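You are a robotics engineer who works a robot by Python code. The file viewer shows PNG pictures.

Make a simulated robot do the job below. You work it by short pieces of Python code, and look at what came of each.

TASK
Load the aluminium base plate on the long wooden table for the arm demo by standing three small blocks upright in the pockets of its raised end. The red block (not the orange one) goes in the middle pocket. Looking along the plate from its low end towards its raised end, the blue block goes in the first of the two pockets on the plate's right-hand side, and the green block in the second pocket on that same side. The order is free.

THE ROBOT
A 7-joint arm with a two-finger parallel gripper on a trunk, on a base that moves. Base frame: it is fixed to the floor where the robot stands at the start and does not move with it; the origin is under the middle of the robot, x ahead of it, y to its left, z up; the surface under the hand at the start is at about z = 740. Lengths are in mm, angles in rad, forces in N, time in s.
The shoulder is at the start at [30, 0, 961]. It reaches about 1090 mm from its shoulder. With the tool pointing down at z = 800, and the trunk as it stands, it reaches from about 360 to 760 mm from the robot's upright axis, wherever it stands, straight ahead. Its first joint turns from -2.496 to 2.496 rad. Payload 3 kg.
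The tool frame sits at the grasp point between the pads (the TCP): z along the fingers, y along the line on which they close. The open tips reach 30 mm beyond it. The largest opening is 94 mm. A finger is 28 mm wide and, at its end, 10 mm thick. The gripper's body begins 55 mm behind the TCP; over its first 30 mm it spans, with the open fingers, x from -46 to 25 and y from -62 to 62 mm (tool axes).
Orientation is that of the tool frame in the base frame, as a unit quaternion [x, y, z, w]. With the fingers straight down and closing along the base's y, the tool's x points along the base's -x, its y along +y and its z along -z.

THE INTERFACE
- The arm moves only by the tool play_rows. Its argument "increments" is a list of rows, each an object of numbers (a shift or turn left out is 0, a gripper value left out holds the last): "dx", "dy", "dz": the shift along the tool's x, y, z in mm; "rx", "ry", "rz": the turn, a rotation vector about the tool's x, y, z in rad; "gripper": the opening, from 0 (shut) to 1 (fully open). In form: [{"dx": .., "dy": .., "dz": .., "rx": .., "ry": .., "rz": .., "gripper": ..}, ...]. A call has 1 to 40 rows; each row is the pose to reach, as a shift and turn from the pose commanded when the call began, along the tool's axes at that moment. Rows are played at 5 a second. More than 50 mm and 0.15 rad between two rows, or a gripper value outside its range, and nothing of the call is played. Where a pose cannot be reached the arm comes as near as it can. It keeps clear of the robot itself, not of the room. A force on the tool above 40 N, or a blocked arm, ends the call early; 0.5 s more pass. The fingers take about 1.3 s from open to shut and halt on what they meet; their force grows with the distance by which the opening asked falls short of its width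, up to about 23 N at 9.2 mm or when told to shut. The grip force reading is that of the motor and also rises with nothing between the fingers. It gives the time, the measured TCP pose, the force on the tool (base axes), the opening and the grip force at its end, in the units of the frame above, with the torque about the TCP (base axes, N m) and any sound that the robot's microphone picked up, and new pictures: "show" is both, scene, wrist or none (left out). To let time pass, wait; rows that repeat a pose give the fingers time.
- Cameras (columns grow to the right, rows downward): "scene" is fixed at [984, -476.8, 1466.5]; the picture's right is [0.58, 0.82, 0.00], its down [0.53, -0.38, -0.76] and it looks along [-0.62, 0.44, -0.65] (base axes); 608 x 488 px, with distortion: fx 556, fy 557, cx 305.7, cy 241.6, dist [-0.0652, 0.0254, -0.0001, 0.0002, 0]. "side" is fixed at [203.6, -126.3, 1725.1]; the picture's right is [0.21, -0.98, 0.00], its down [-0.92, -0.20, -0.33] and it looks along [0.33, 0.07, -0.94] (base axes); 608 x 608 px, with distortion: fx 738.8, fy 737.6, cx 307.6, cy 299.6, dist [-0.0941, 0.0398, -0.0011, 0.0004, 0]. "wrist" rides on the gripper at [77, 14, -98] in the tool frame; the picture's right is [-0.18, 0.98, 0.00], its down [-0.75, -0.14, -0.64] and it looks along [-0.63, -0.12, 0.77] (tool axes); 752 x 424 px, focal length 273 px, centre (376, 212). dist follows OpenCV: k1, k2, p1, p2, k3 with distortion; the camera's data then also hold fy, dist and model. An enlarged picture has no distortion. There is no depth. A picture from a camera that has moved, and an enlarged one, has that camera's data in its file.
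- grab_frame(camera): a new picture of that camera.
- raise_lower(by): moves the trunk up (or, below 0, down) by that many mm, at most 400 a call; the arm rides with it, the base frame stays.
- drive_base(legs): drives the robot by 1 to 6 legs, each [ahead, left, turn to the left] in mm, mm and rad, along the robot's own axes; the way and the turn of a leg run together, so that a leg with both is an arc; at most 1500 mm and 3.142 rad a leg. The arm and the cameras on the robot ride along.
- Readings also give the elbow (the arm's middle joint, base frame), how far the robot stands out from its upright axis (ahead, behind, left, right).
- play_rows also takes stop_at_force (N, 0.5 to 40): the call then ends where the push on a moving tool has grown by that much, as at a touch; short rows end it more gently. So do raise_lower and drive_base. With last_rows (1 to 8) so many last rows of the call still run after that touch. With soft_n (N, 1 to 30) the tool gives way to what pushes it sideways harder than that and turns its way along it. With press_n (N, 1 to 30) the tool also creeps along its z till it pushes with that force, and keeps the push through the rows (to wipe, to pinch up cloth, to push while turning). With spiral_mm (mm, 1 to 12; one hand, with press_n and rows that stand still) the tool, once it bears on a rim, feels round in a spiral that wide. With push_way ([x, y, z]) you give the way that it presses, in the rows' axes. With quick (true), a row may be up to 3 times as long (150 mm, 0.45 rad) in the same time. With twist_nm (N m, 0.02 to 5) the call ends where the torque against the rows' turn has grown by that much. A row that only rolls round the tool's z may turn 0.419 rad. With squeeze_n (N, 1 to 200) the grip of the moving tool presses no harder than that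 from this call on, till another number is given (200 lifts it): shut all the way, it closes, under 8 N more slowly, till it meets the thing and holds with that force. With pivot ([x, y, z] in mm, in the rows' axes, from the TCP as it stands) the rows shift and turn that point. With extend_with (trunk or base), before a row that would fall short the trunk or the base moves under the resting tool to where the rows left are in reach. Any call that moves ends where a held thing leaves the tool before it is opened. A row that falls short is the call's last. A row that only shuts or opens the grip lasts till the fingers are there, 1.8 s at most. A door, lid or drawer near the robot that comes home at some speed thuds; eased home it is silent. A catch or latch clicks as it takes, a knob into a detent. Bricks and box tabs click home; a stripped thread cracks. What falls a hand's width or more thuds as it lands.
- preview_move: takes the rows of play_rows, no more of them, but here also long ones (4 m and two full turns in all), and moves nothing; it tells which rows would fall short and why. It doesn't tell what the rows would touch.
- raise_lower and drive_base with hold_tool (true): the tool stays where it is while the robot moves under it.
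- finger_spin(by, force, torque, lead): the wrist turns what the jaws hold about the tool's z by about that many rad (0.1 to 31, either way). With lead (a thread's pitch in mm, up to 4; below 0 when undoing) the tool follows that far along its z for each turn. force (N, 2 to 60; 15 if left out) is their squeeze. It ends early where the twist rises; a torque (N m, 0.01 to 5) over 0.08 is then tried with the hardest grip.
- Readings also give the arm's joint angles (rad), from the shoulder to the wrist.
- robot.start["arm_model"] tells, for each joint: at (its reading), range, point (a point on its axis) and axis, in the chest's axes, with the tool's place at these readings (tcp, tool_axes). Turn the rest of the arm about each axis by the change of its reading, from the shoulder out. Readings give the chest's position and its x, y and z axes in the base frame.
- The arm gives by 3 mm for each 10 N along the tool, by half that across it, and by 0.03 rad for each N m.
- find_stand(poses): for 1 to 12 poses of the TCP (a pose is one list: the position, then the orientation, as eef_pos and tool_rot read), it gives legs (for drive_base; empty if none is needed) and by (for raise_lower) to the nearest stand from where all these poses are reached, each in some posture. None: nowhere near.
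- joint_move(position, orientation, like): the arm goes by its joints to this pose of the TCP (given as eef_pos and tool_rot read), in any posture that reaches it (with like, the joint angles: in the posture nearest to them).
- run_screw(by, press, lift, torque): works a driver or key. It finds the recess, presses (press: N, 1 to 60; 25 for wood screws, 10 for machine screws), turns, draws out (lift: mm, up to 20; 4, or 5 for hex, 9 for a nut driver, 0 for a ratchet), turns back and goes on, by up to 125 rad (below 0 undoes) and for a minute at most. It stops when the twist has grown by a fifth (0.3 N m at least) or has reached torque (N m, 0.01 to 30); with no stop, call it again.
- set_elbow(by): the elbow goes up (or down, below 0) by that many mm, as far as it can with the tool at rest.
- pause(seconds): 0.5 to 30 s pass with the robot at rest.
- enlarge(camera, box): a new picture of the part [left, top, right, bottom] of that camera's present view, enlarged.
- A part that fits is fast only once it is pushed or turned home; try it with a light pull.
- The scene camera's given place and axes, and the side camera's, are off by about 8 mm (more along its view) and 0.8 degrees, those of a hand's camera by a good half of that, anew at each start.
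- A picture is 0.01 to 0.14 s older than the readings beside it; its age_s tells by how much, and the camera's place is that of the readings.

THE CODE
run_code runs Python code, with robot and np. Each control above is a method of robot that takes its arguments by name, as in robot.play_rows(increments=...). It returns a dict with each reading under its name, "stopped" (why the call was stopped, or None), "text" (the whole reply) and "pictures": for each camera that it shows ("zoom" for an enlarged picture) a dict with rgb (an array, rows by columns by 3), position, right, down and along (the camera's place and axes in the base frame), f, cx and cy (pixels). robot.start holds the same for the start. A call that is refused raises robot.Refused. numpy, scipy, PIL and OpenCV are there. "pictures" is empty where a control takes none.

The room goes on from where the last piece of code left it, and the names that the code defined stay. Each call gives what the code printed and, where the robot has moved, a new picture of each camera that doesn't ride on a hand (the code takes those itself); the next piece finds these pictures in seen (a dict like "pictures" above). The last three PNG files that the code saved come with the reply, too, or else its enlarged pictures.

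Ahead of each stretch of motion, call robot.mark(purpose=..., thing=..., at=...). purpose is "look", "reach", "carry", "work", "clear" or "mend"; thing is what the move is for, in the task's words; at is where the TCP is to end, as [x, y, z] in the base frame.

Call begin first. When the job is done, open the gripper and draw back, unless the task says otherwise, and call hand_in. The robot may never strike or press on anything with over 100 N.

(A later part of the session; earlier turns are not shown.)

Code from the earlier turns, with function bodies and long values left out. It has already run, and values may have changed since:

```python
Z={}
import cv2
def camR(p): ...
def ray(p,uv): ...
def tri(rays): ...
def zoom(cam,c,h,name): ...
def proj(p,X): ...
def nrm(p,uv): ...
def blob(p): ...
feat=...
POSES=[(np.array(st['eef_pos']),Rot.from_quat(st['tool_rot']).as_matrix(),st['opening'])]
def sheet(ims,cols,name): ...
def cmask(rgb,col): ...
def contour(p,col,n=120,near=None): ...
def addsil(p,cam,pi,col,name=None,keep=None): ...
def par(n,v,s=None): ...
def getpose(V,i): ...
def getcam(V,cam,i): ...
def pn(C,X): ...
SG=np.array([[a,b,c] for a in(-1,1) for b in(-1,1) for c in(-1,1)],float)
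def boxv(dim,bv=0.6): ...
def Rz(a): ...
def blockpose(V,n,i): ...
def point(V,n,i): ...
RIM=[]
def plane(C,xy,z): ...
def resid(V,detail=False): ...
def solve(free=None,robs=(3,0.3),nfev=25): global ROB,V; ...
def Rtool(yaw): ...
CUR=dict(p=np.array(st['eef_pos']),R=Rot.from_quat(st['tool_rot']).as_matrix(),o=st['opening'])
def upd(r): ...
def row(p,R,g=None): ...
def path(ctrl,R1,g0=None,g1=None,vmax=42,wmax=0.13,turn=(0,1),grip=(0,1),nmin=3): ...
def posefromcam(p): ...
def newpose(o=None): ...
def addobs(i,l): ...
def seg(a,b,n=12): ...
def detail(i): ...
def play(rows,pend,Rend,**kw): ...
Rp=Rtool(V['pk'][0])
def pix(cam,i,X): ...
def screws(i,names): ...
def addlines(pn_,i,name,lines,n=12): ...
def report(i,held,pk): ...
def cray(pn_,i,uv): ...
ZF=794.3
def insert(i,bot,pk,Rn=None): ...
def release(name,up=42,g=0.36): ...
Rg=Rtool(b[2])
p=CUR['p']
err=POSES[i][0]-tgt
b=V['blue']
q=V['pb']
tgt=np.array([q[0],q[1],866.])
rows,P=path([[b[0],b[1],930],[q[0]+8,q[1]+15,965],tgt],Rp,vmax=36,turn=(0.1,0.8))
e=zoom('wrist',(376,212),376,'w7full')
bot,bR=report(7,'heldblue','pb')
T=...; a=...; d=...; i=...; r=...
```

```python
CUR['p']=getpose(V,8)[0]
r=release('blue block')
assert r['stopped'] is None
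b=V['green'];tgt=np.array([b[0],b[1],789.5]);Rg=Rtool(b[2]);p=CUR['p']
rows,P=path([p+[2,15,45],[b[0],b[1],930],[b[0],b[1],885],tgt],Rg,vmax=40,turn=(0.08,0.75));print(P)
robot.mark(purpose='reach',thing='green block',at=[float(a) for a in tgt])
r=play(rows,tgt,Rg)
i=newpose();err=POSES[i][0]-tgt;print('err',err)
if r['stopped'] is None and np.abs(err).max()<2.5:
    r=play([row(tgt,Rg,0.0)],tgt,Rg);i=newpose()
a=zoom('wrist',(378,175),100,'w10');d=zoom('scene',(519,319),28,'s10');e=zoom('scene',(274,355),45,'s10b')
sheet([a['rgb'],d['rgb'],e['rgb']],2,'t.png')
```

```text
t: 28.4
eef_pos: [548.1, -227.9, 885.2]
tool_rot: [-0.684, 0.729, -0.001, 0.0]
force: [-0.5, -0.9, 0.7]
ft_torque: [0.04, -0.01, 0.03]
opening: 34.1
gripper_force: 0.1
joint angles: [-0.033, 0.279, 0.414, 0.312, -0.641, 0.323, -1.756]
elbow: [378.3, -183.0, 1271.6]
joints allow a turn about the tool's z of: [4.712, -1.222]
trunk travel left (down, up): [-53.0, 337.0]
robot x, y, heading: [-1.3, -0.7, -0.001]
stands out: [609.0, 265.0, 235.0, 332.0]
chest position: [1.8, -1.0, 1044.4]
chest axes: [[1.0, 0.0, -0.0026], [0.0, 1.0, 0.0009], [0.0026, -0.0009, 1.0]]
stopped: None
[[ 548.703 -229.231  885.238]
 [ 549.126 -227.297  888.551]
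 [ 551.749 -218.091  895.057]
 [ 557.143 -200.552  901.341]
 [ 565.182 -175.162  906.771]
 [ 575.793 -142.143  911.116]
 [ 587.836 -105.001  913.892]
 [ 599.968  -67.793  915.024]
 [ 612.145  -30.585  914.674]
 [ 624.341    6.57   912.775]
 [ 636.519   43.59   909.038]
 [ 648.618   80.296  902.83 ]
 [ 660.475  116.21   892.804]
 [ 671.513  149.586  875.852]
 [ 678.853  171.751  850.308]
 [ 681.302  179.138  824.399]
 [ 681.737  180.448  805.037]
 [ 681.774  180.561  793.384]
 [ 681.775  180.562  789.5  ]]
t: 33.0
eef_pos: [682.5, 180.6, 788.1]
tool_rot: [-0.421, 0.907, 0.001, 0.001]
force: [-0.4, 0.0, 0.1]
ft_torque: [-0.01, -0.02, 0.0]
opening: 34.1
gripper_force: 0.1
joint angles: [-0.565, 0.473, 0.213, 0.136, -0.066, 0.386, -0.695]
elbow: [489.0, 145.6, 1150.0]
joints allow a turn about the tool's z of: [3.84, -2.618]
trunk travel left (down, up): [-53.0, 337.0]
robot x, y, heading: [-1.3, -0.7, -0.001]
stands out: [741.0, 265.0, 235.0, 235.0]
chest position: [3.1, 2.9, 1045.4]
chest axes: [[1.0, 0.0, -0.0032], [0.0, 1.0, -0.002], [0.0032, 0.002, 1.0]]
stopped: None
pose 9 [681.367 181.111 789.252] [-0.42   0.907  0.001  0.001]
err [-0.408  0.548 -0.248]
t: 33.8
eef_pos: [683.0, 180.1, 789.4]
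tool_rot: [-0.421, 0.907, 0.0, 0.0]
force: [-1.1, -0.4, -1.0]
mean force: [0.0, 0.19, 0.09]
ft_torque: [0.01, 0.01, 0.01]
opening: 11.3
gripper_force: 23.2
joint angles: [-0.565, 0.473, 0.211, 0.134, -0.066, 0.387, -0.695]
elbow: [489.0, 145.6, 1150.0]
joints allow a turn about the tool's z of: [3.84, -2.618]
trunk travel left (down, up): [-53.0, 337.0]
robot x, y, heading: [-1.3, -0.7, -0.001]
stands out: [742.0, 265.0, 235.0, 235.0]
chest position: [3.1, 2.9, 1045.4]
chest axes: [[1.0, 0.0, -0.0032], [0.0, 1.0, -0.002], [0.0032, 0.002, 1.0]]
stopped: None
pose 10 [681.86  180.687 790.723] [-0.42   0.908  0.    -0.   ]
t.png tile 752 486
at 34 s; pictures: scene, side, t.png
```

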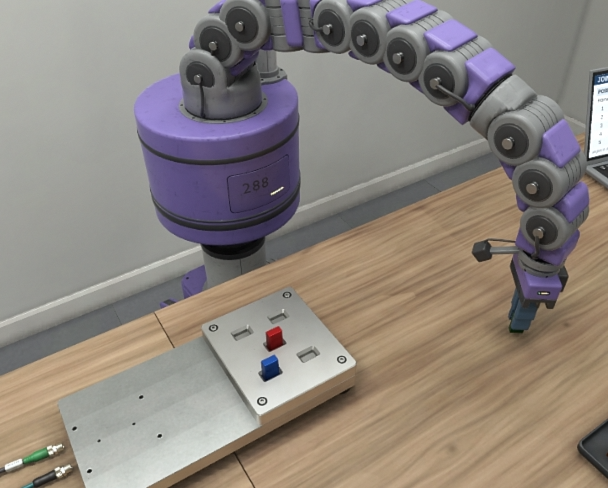

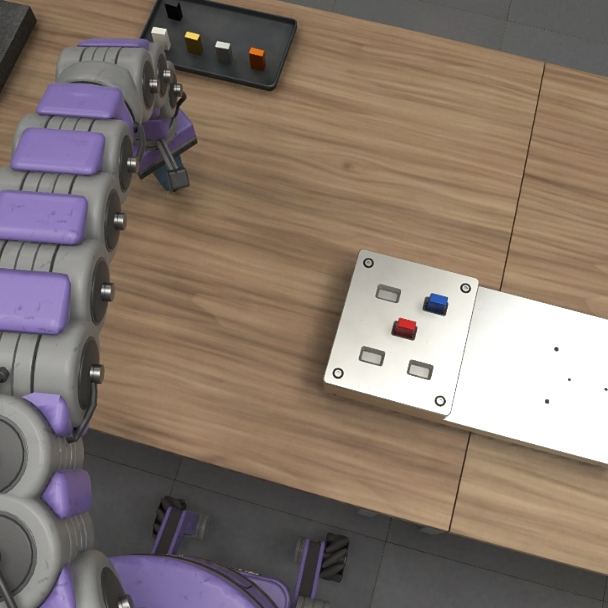

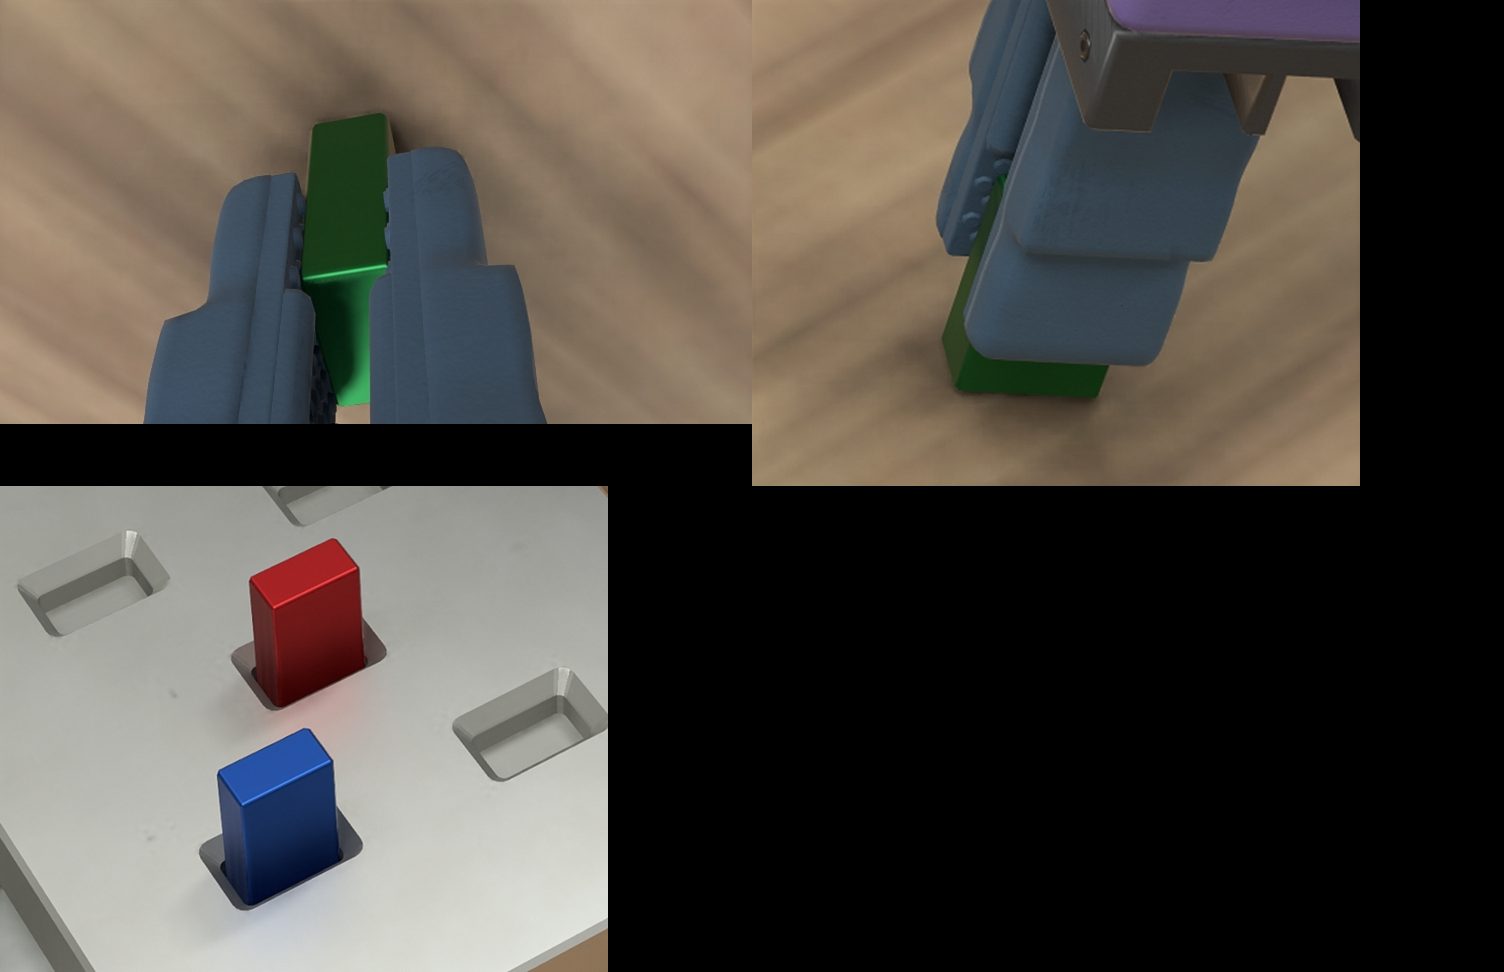

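```python
b=V['green'];q=V['pg'];tgt=np.array([q[0],q[1],866.])
rows,P=path([[b[0],b[1],930],[q[0]+4,q[1]+10,965],tgt],Rp,vmax=38,turn=(0.1,0.8));print(P)
assert all(p[2]>885 for p in P if -140<p[1]<-80)
robot.mark(purpose='carry',thing='green block',at=[float(q[0]),float(q[1]),843.])
r=play(rows,tgt,Rp)
i=newpose()
a=zoom('wrist',(372,140),80,'w11');d=zoom('scene',(307,342),28,'s11');e=zoom('wrist',(376,212),376,'w11full')
sheet([a['rgb'],d['rgb'],e['rgb']],2,'t.png')
```

```text
[[ 681.775  180.562  789.5  ]
 [ 681.743  180.477  793.364]
 [ 681.261  179.18   804.868]
 [ 679.194  173.617  823.214]
 [ 674.088  159.877  845.857]
 [ 665.172  135.888  868.969]
 [ 654.127  106.174  887.572]
 [ 642.257   74.244  901.436]
 [ 629.926   41.081  911.505]
 [ 617.319    7.187  918.263]
 [ 604.552  -27.129  921.84 ]
 [ 591.72   -61.604  922.003]
 [ 578.962  -95.859  917.986]
 [ 567.347 -127.007  908.721]
 [ 559.156 -148.926  895.341]
 [ 554.798 -160.534  880.673]
 [ 553.389 -164.238  869.817]
 [ 553.171 -164.796  866.   ]]
t: 38.1
eef_pos: [553.0, -164.5, 864.3]
tool_rot: [-0.684, 0.73, -0.002, 0.001]
force: [-0.1, -0.5, 0.1]
ft_torque: [-0.01, 0.01, 0.0]
opening: 11.3
gripper_force: 23.3
joint angles: [-0.016, 0.283, 0.332, 0.36, -0.586, 0.276, -1.6]
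elbow: [401.3, -148.7, 1270.9]
joints allow a turn about the tool's z of: [4.887, -1.396]
trunk travel left (down, up): [-53.0, 337.0]
robot x, y, heading: [-1.3, -0.7, -0.001]
stands out: [608.0, 265.0, 235.0, 268.0]
chest position: [2.7, -1.4, 1045.9]
chest axes: [[1.0, 0.0, -0.0026], [0.0, 1.0, 0.0005], [0.0026, -0.0005, 1.0]]
stopped: None
pose 11 [ 553.41  -165.413  866.381] [-0.684  0.73  -0.001  0.   ]
t.png tile 752 486
at 38 s; pictures: scene, side, t.png
```

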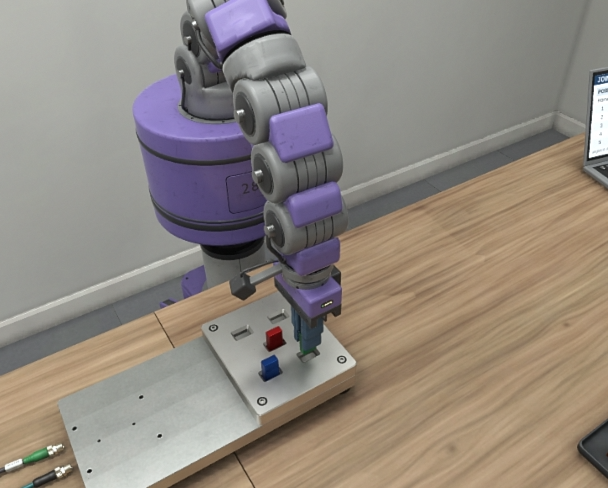

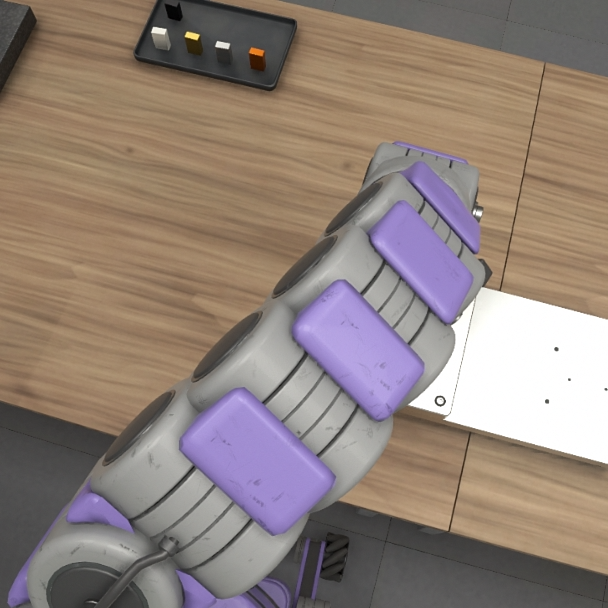

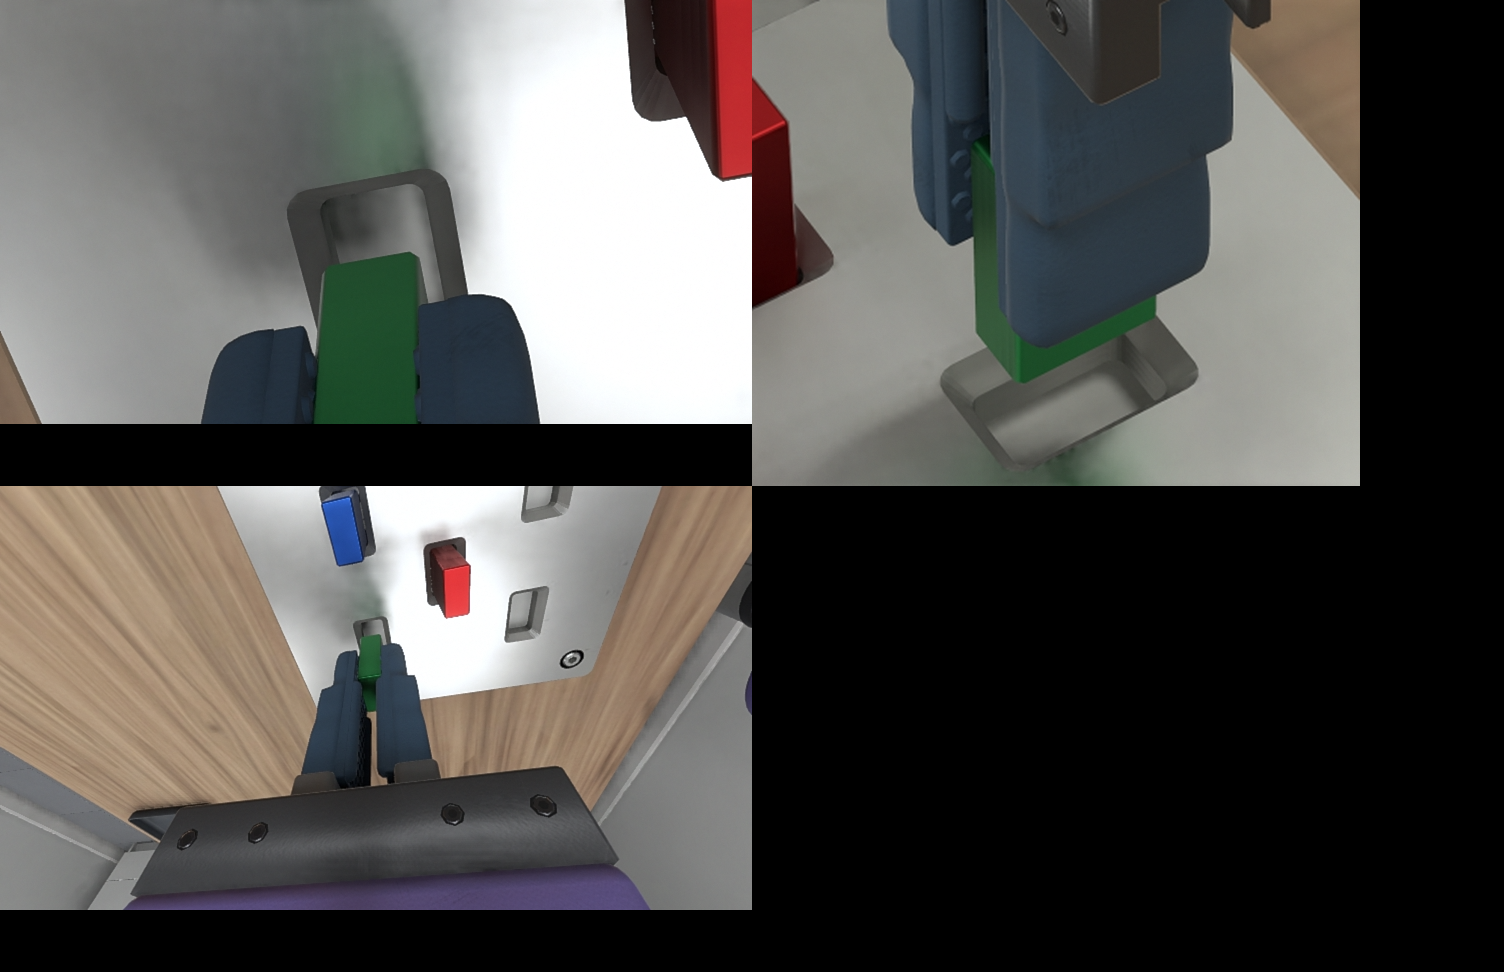

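```python
def rim(i,n):
    c=pix('wrist',i,[*V[n],V['zs'][0]]);p=zoom('wrist',c,80,'tmp')
    g=cv2.GaussianBlur(cv2.cvtColor(p['rgb'],cv2.COLOR_RGB2GRAY),(0,0),1.2)
    th=(np.percentile(g,3)+np.percentile(g,50))/2
    cs,_=cv2.findContours((g<th).astype(np.uint8),cv2.RETR_EXTERNAL,cv2.CHAIN_APPROX_NONE)
    k=min([k for k in cs if len(k)>300],key=lambda k:np.linalg.norm(k[:,0].mean(0)-[376,212]))
    im=p['rgb'].copy();cv2.drawContours(im,[k],0,(255,0,0),2);k=k[np.linspace(0,len(k)-1,60).astype(int),0]
    RIM.append(('wrist',i,n,np.array([nrm(p,q) for q in k])));return [cv2.resize(im,(376,212))]
T=screws(i,['sD'])+rim(i,'pl2')
RIM.append(('wrist',11,'pg',np.array([nrm(Z['w11'],q) for a,b in [((287,212),(317,335)),((302,190),(425,169)),((449,190),(468,294))] for q in seg(a,b)])))
par('heldgreen',[0,0,29,0,0,0],[3,1,3,.02,.03,.02])
addlines('w11',11,'heldgreen',[((326,266),(412,252)),((323,270),(316,350)),((420,259),(428,302))])
addlines('s11',11,'heldgreen',[((220,150),(224,333)),((224,334),(267,382)),((270,383),(404,316)),((404,316),(404,295))])
sd=solve(free=['pose11','heldgreen'],robs=(2,0.3));detail(11);print(V['heldgreen'])
bot,bR=report(11,'heldgreen','pg')
if np.linalg.norm(bot[:2]-V['pg'])<1.5 and abs(bot[2]-816.5)<2:
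    r=insert(11,bot,'pg',Rp)
    i=newpose();T+=screws(i,['sD'])+rim(i,'pl2');solve(free=['pose%d'%i],robs=(2,0.3));detail(i);report(i,'heldgreen','pg')
    a=zoom('wrist',(372,160),130,'w12');d=zoom('scene',(295,346),36,'s12')
    sheet([a['rgb'],d['rgb']],2,'t.png')
sheet(T,2,'u.png')
```

```text
cost 84.32894785616632
wrist 11 sD [-0.03   0.021]
sil wrist 11 heldgreen [-0.28   0.363  0.502]
sil scene 11 heldgreen [0.004 0.077 0.213]
rim wrist 11 pl2 [-5.285 -0.163 -0.085]
rim wrist 11 pg [-0.083 -0.     0.151]
[-0.206 -0.069 29.09  -0.01  -0.017  0.001]
tool [ 553.049 -165.381  865.674] bottom [ 553.058 -164.886  816.503] off [-0.113 -0.09  11.241] axis [-0.007  0.016 -1.   ] yaw err deg -0.2305136725733662
expected seat [ 553.261 -165.341  843.47 ]
t: 40.2
eef_pos: [554.8, -162.8, 843.3]
tool_rot: [-0.684, 0.73, -0.004, 0.002]
force: [-0.2, -1.0, 4.6]
ft_torque: [0.05, 0.04, -0.01]
opening: 11.3
gripper_force: 22.6
joint angles: [-0.019, 0.298, 0.333, 0.36, -0.583, 0.258, -1.602]
elbow: [405.9, -148.1, 1257.2]
joints allow a turn about the tool's z of: [4.887, -1.396]
trunk travel left (down, up): [-53.0, 337.0]
robot x, y, heading: [-1.2, -0.7, -0.001]
stands out: [607.0, 265.0, 235.0, 267.0]
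chest position: [2.5, -1.5, 1046.0]
chest axes: [[1.0, 0.0, -0.0023], [0.0, 1.0, 0.0006], [0.0023, -0.0006, 1.0]]
stopped: None
pose 12 [ 553.532 -164.523  844.57 ] [-0.684  0.73  -0.001  0.002]
cost 111.42653393911966
wrist 12 sD [-0.02  -0.005]
rim wrist 12 pl2 [-6.055 -0.07   0.055]
tool [ 553.351 -164.968  844.114] bottom [ 553.516 -164.442  794.944] off [  0.345   0.354 -10.319] axis [-0.003  0.017 -1.   ] yaw err deg -0.2177115699211318
t.png tile 752 486
u.png tile 376 212
at 40 s; pictures: scene, side, t.png, u.png
```

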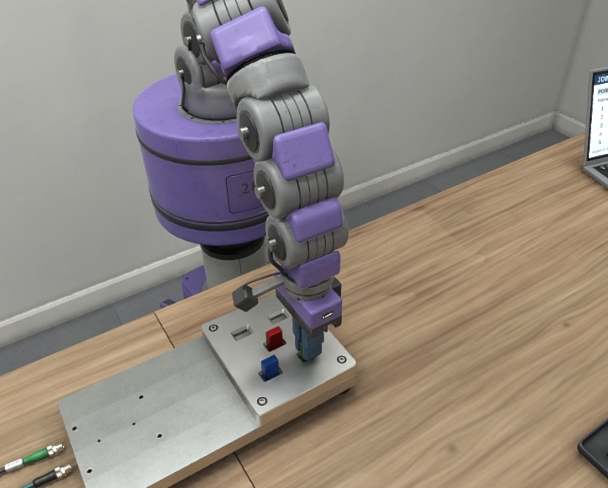

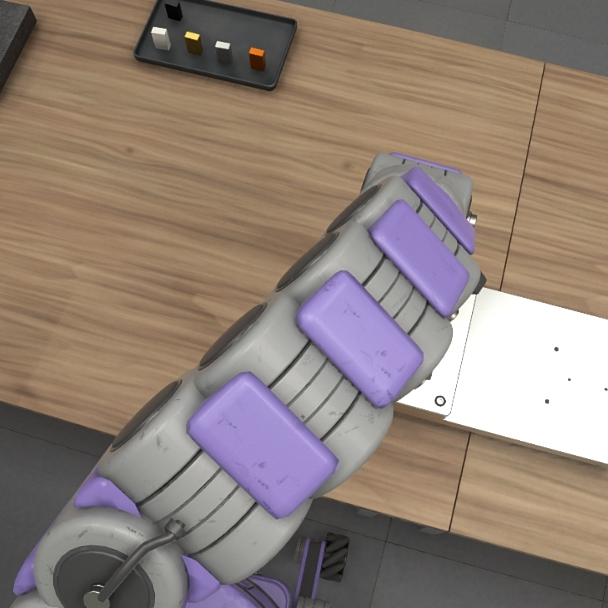

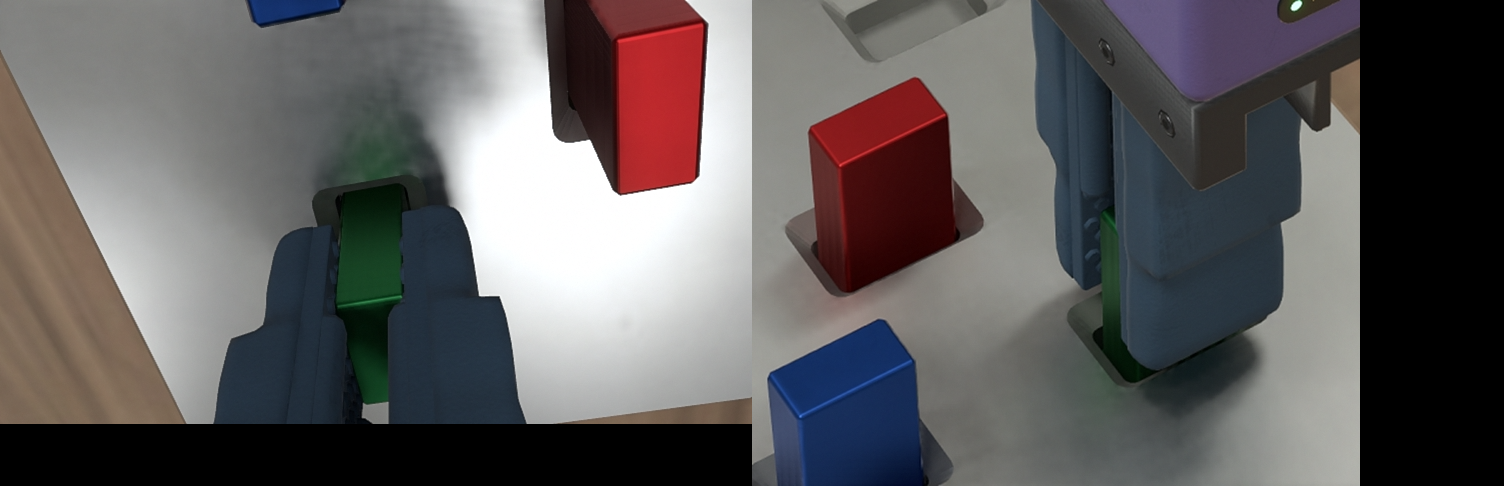

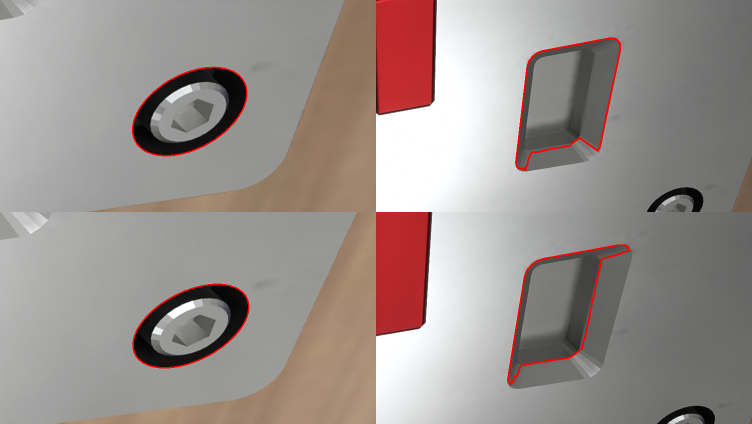

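```python
p=CUR['p'].copy();R=CUR['R'];e=p+[0,0,150]
robot.mark(purpose='clear',thing='green block',at=[float(a) for a in e])
rows,P=path([e],R,0.36,1.0,vmax=30,grip=(0.4,1.0))
r=play([row(p,R,0.36)]+rows,e,R)
i=newpose()
a=zoom('scene',(284,353),45,'sF');w=zoom('wrist',(390,90),130,'wF')
for col,pk in [('red','pm'),('blue','pb'),('green','pg')]:
    X=np.array([*V[pk],ZF+V['dim'][2]/2])+(SG*V['dim']/2)@Rz(V['pk'][0]).T
    for pic,cam in((a,'scene'),(w,'wrist')):
        pic['rgb']=np.ascontiguousarray(pic['rgb']).copy()
        for q in pn(getcam(V,cam,i),X[SG[:,2]>0])*pic['f']+[pic['cx'],pic['cy']]: cv2.circle(pic['rgb'],(int(round(q[0])),int(round(q[1]))),2,(255,255,0),-1)
sheet([w['rgb'],a['rgb']],2,'t.png')
for n in ['sA','sB','sC']:
    p_=zoom('scene',feat['scene'][n],14,'tmp');uv,_=blob(p_);print(n,'shift',plane(getcam(V,'scene',0),nrm(p_,uv),V['zs'][0])[0,:2]-V[n])
```

```text
t: 43.5
eef_pos: [552.4, -163.7, 992.7]
tool_rot: [-0.684, 0.73, -0.001, 0.002]
force: [-0.4, -0.7, -0.1]
ft_torque: [-0.02, 0.01, 0.01]
opening: 94.0
gripper_force: 0.1
joint angles: [-0.035, 0.209, 0.316, 0.333, -0.55, 0.377, -1.628]
elbow: [360.3, -143.8, 1354.8]
joints allow a turn about the tool's z of: [4.887, -1.396]
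trunk travel left (down, up): [-53.0, 337.0]
robot x, y, heading: [-1.3, -0.7, -0.001]
stands out: [615.0, 265.0, 235.0, 268.0]
chest position: [2.4, -1.4, 1045.9]
chest axes: [[1.0, 0.0, -0.0024], [0.0, 1.0, 0.0005], [0.0024, -0.0005, 1.0]]
stopped: None
pose 13 [ 552.945 -164.218  992.963] [-0.683  0.73   0.001  0.003]
t.png tile 752 486
sA shift [ 0.045 -0.033]
sB shift [-0.047  0.061]
sC shift [-0.024  0.015]
at 44 s; pictures: scene, side, t.png
```

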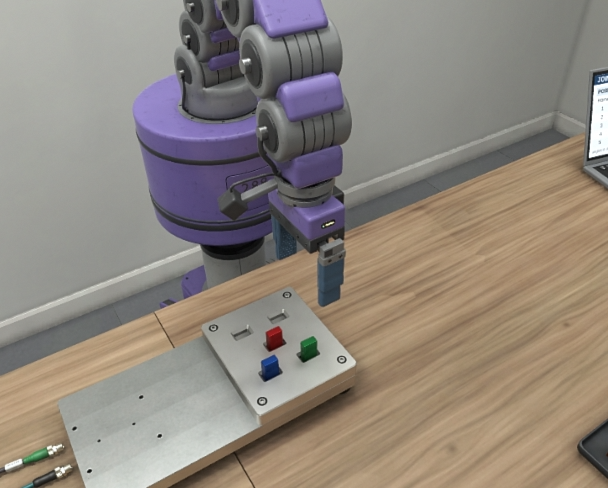

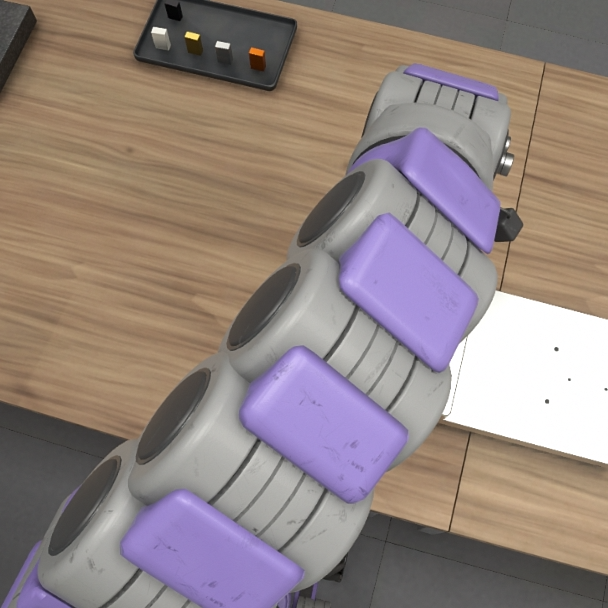

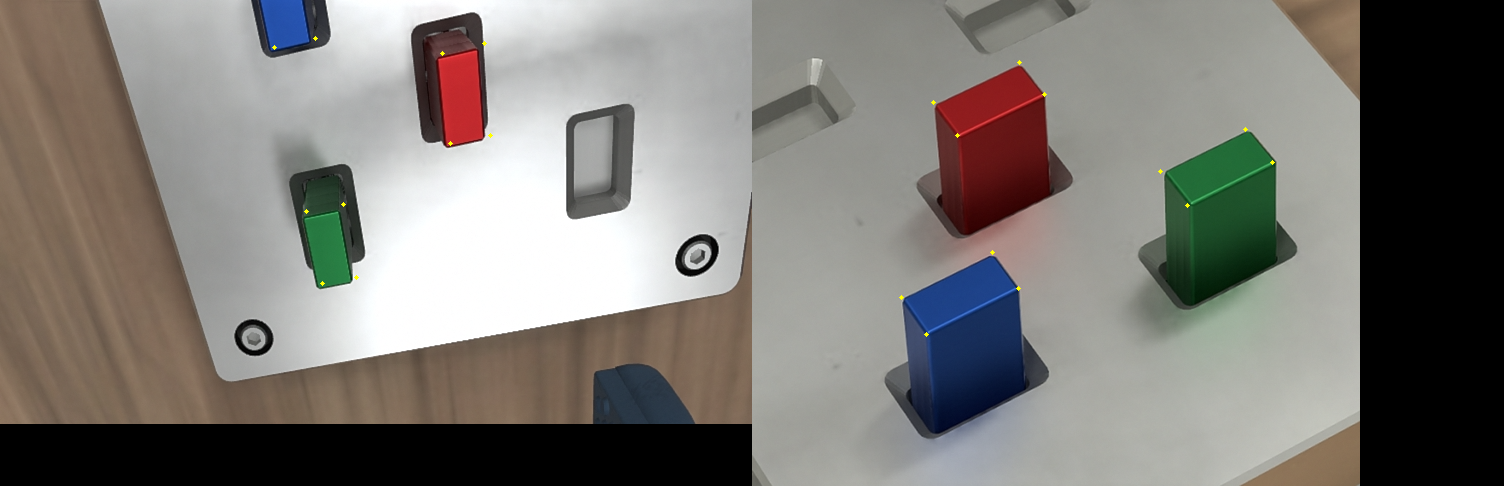

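Request:
hand_in()

```text
Handed in.
```

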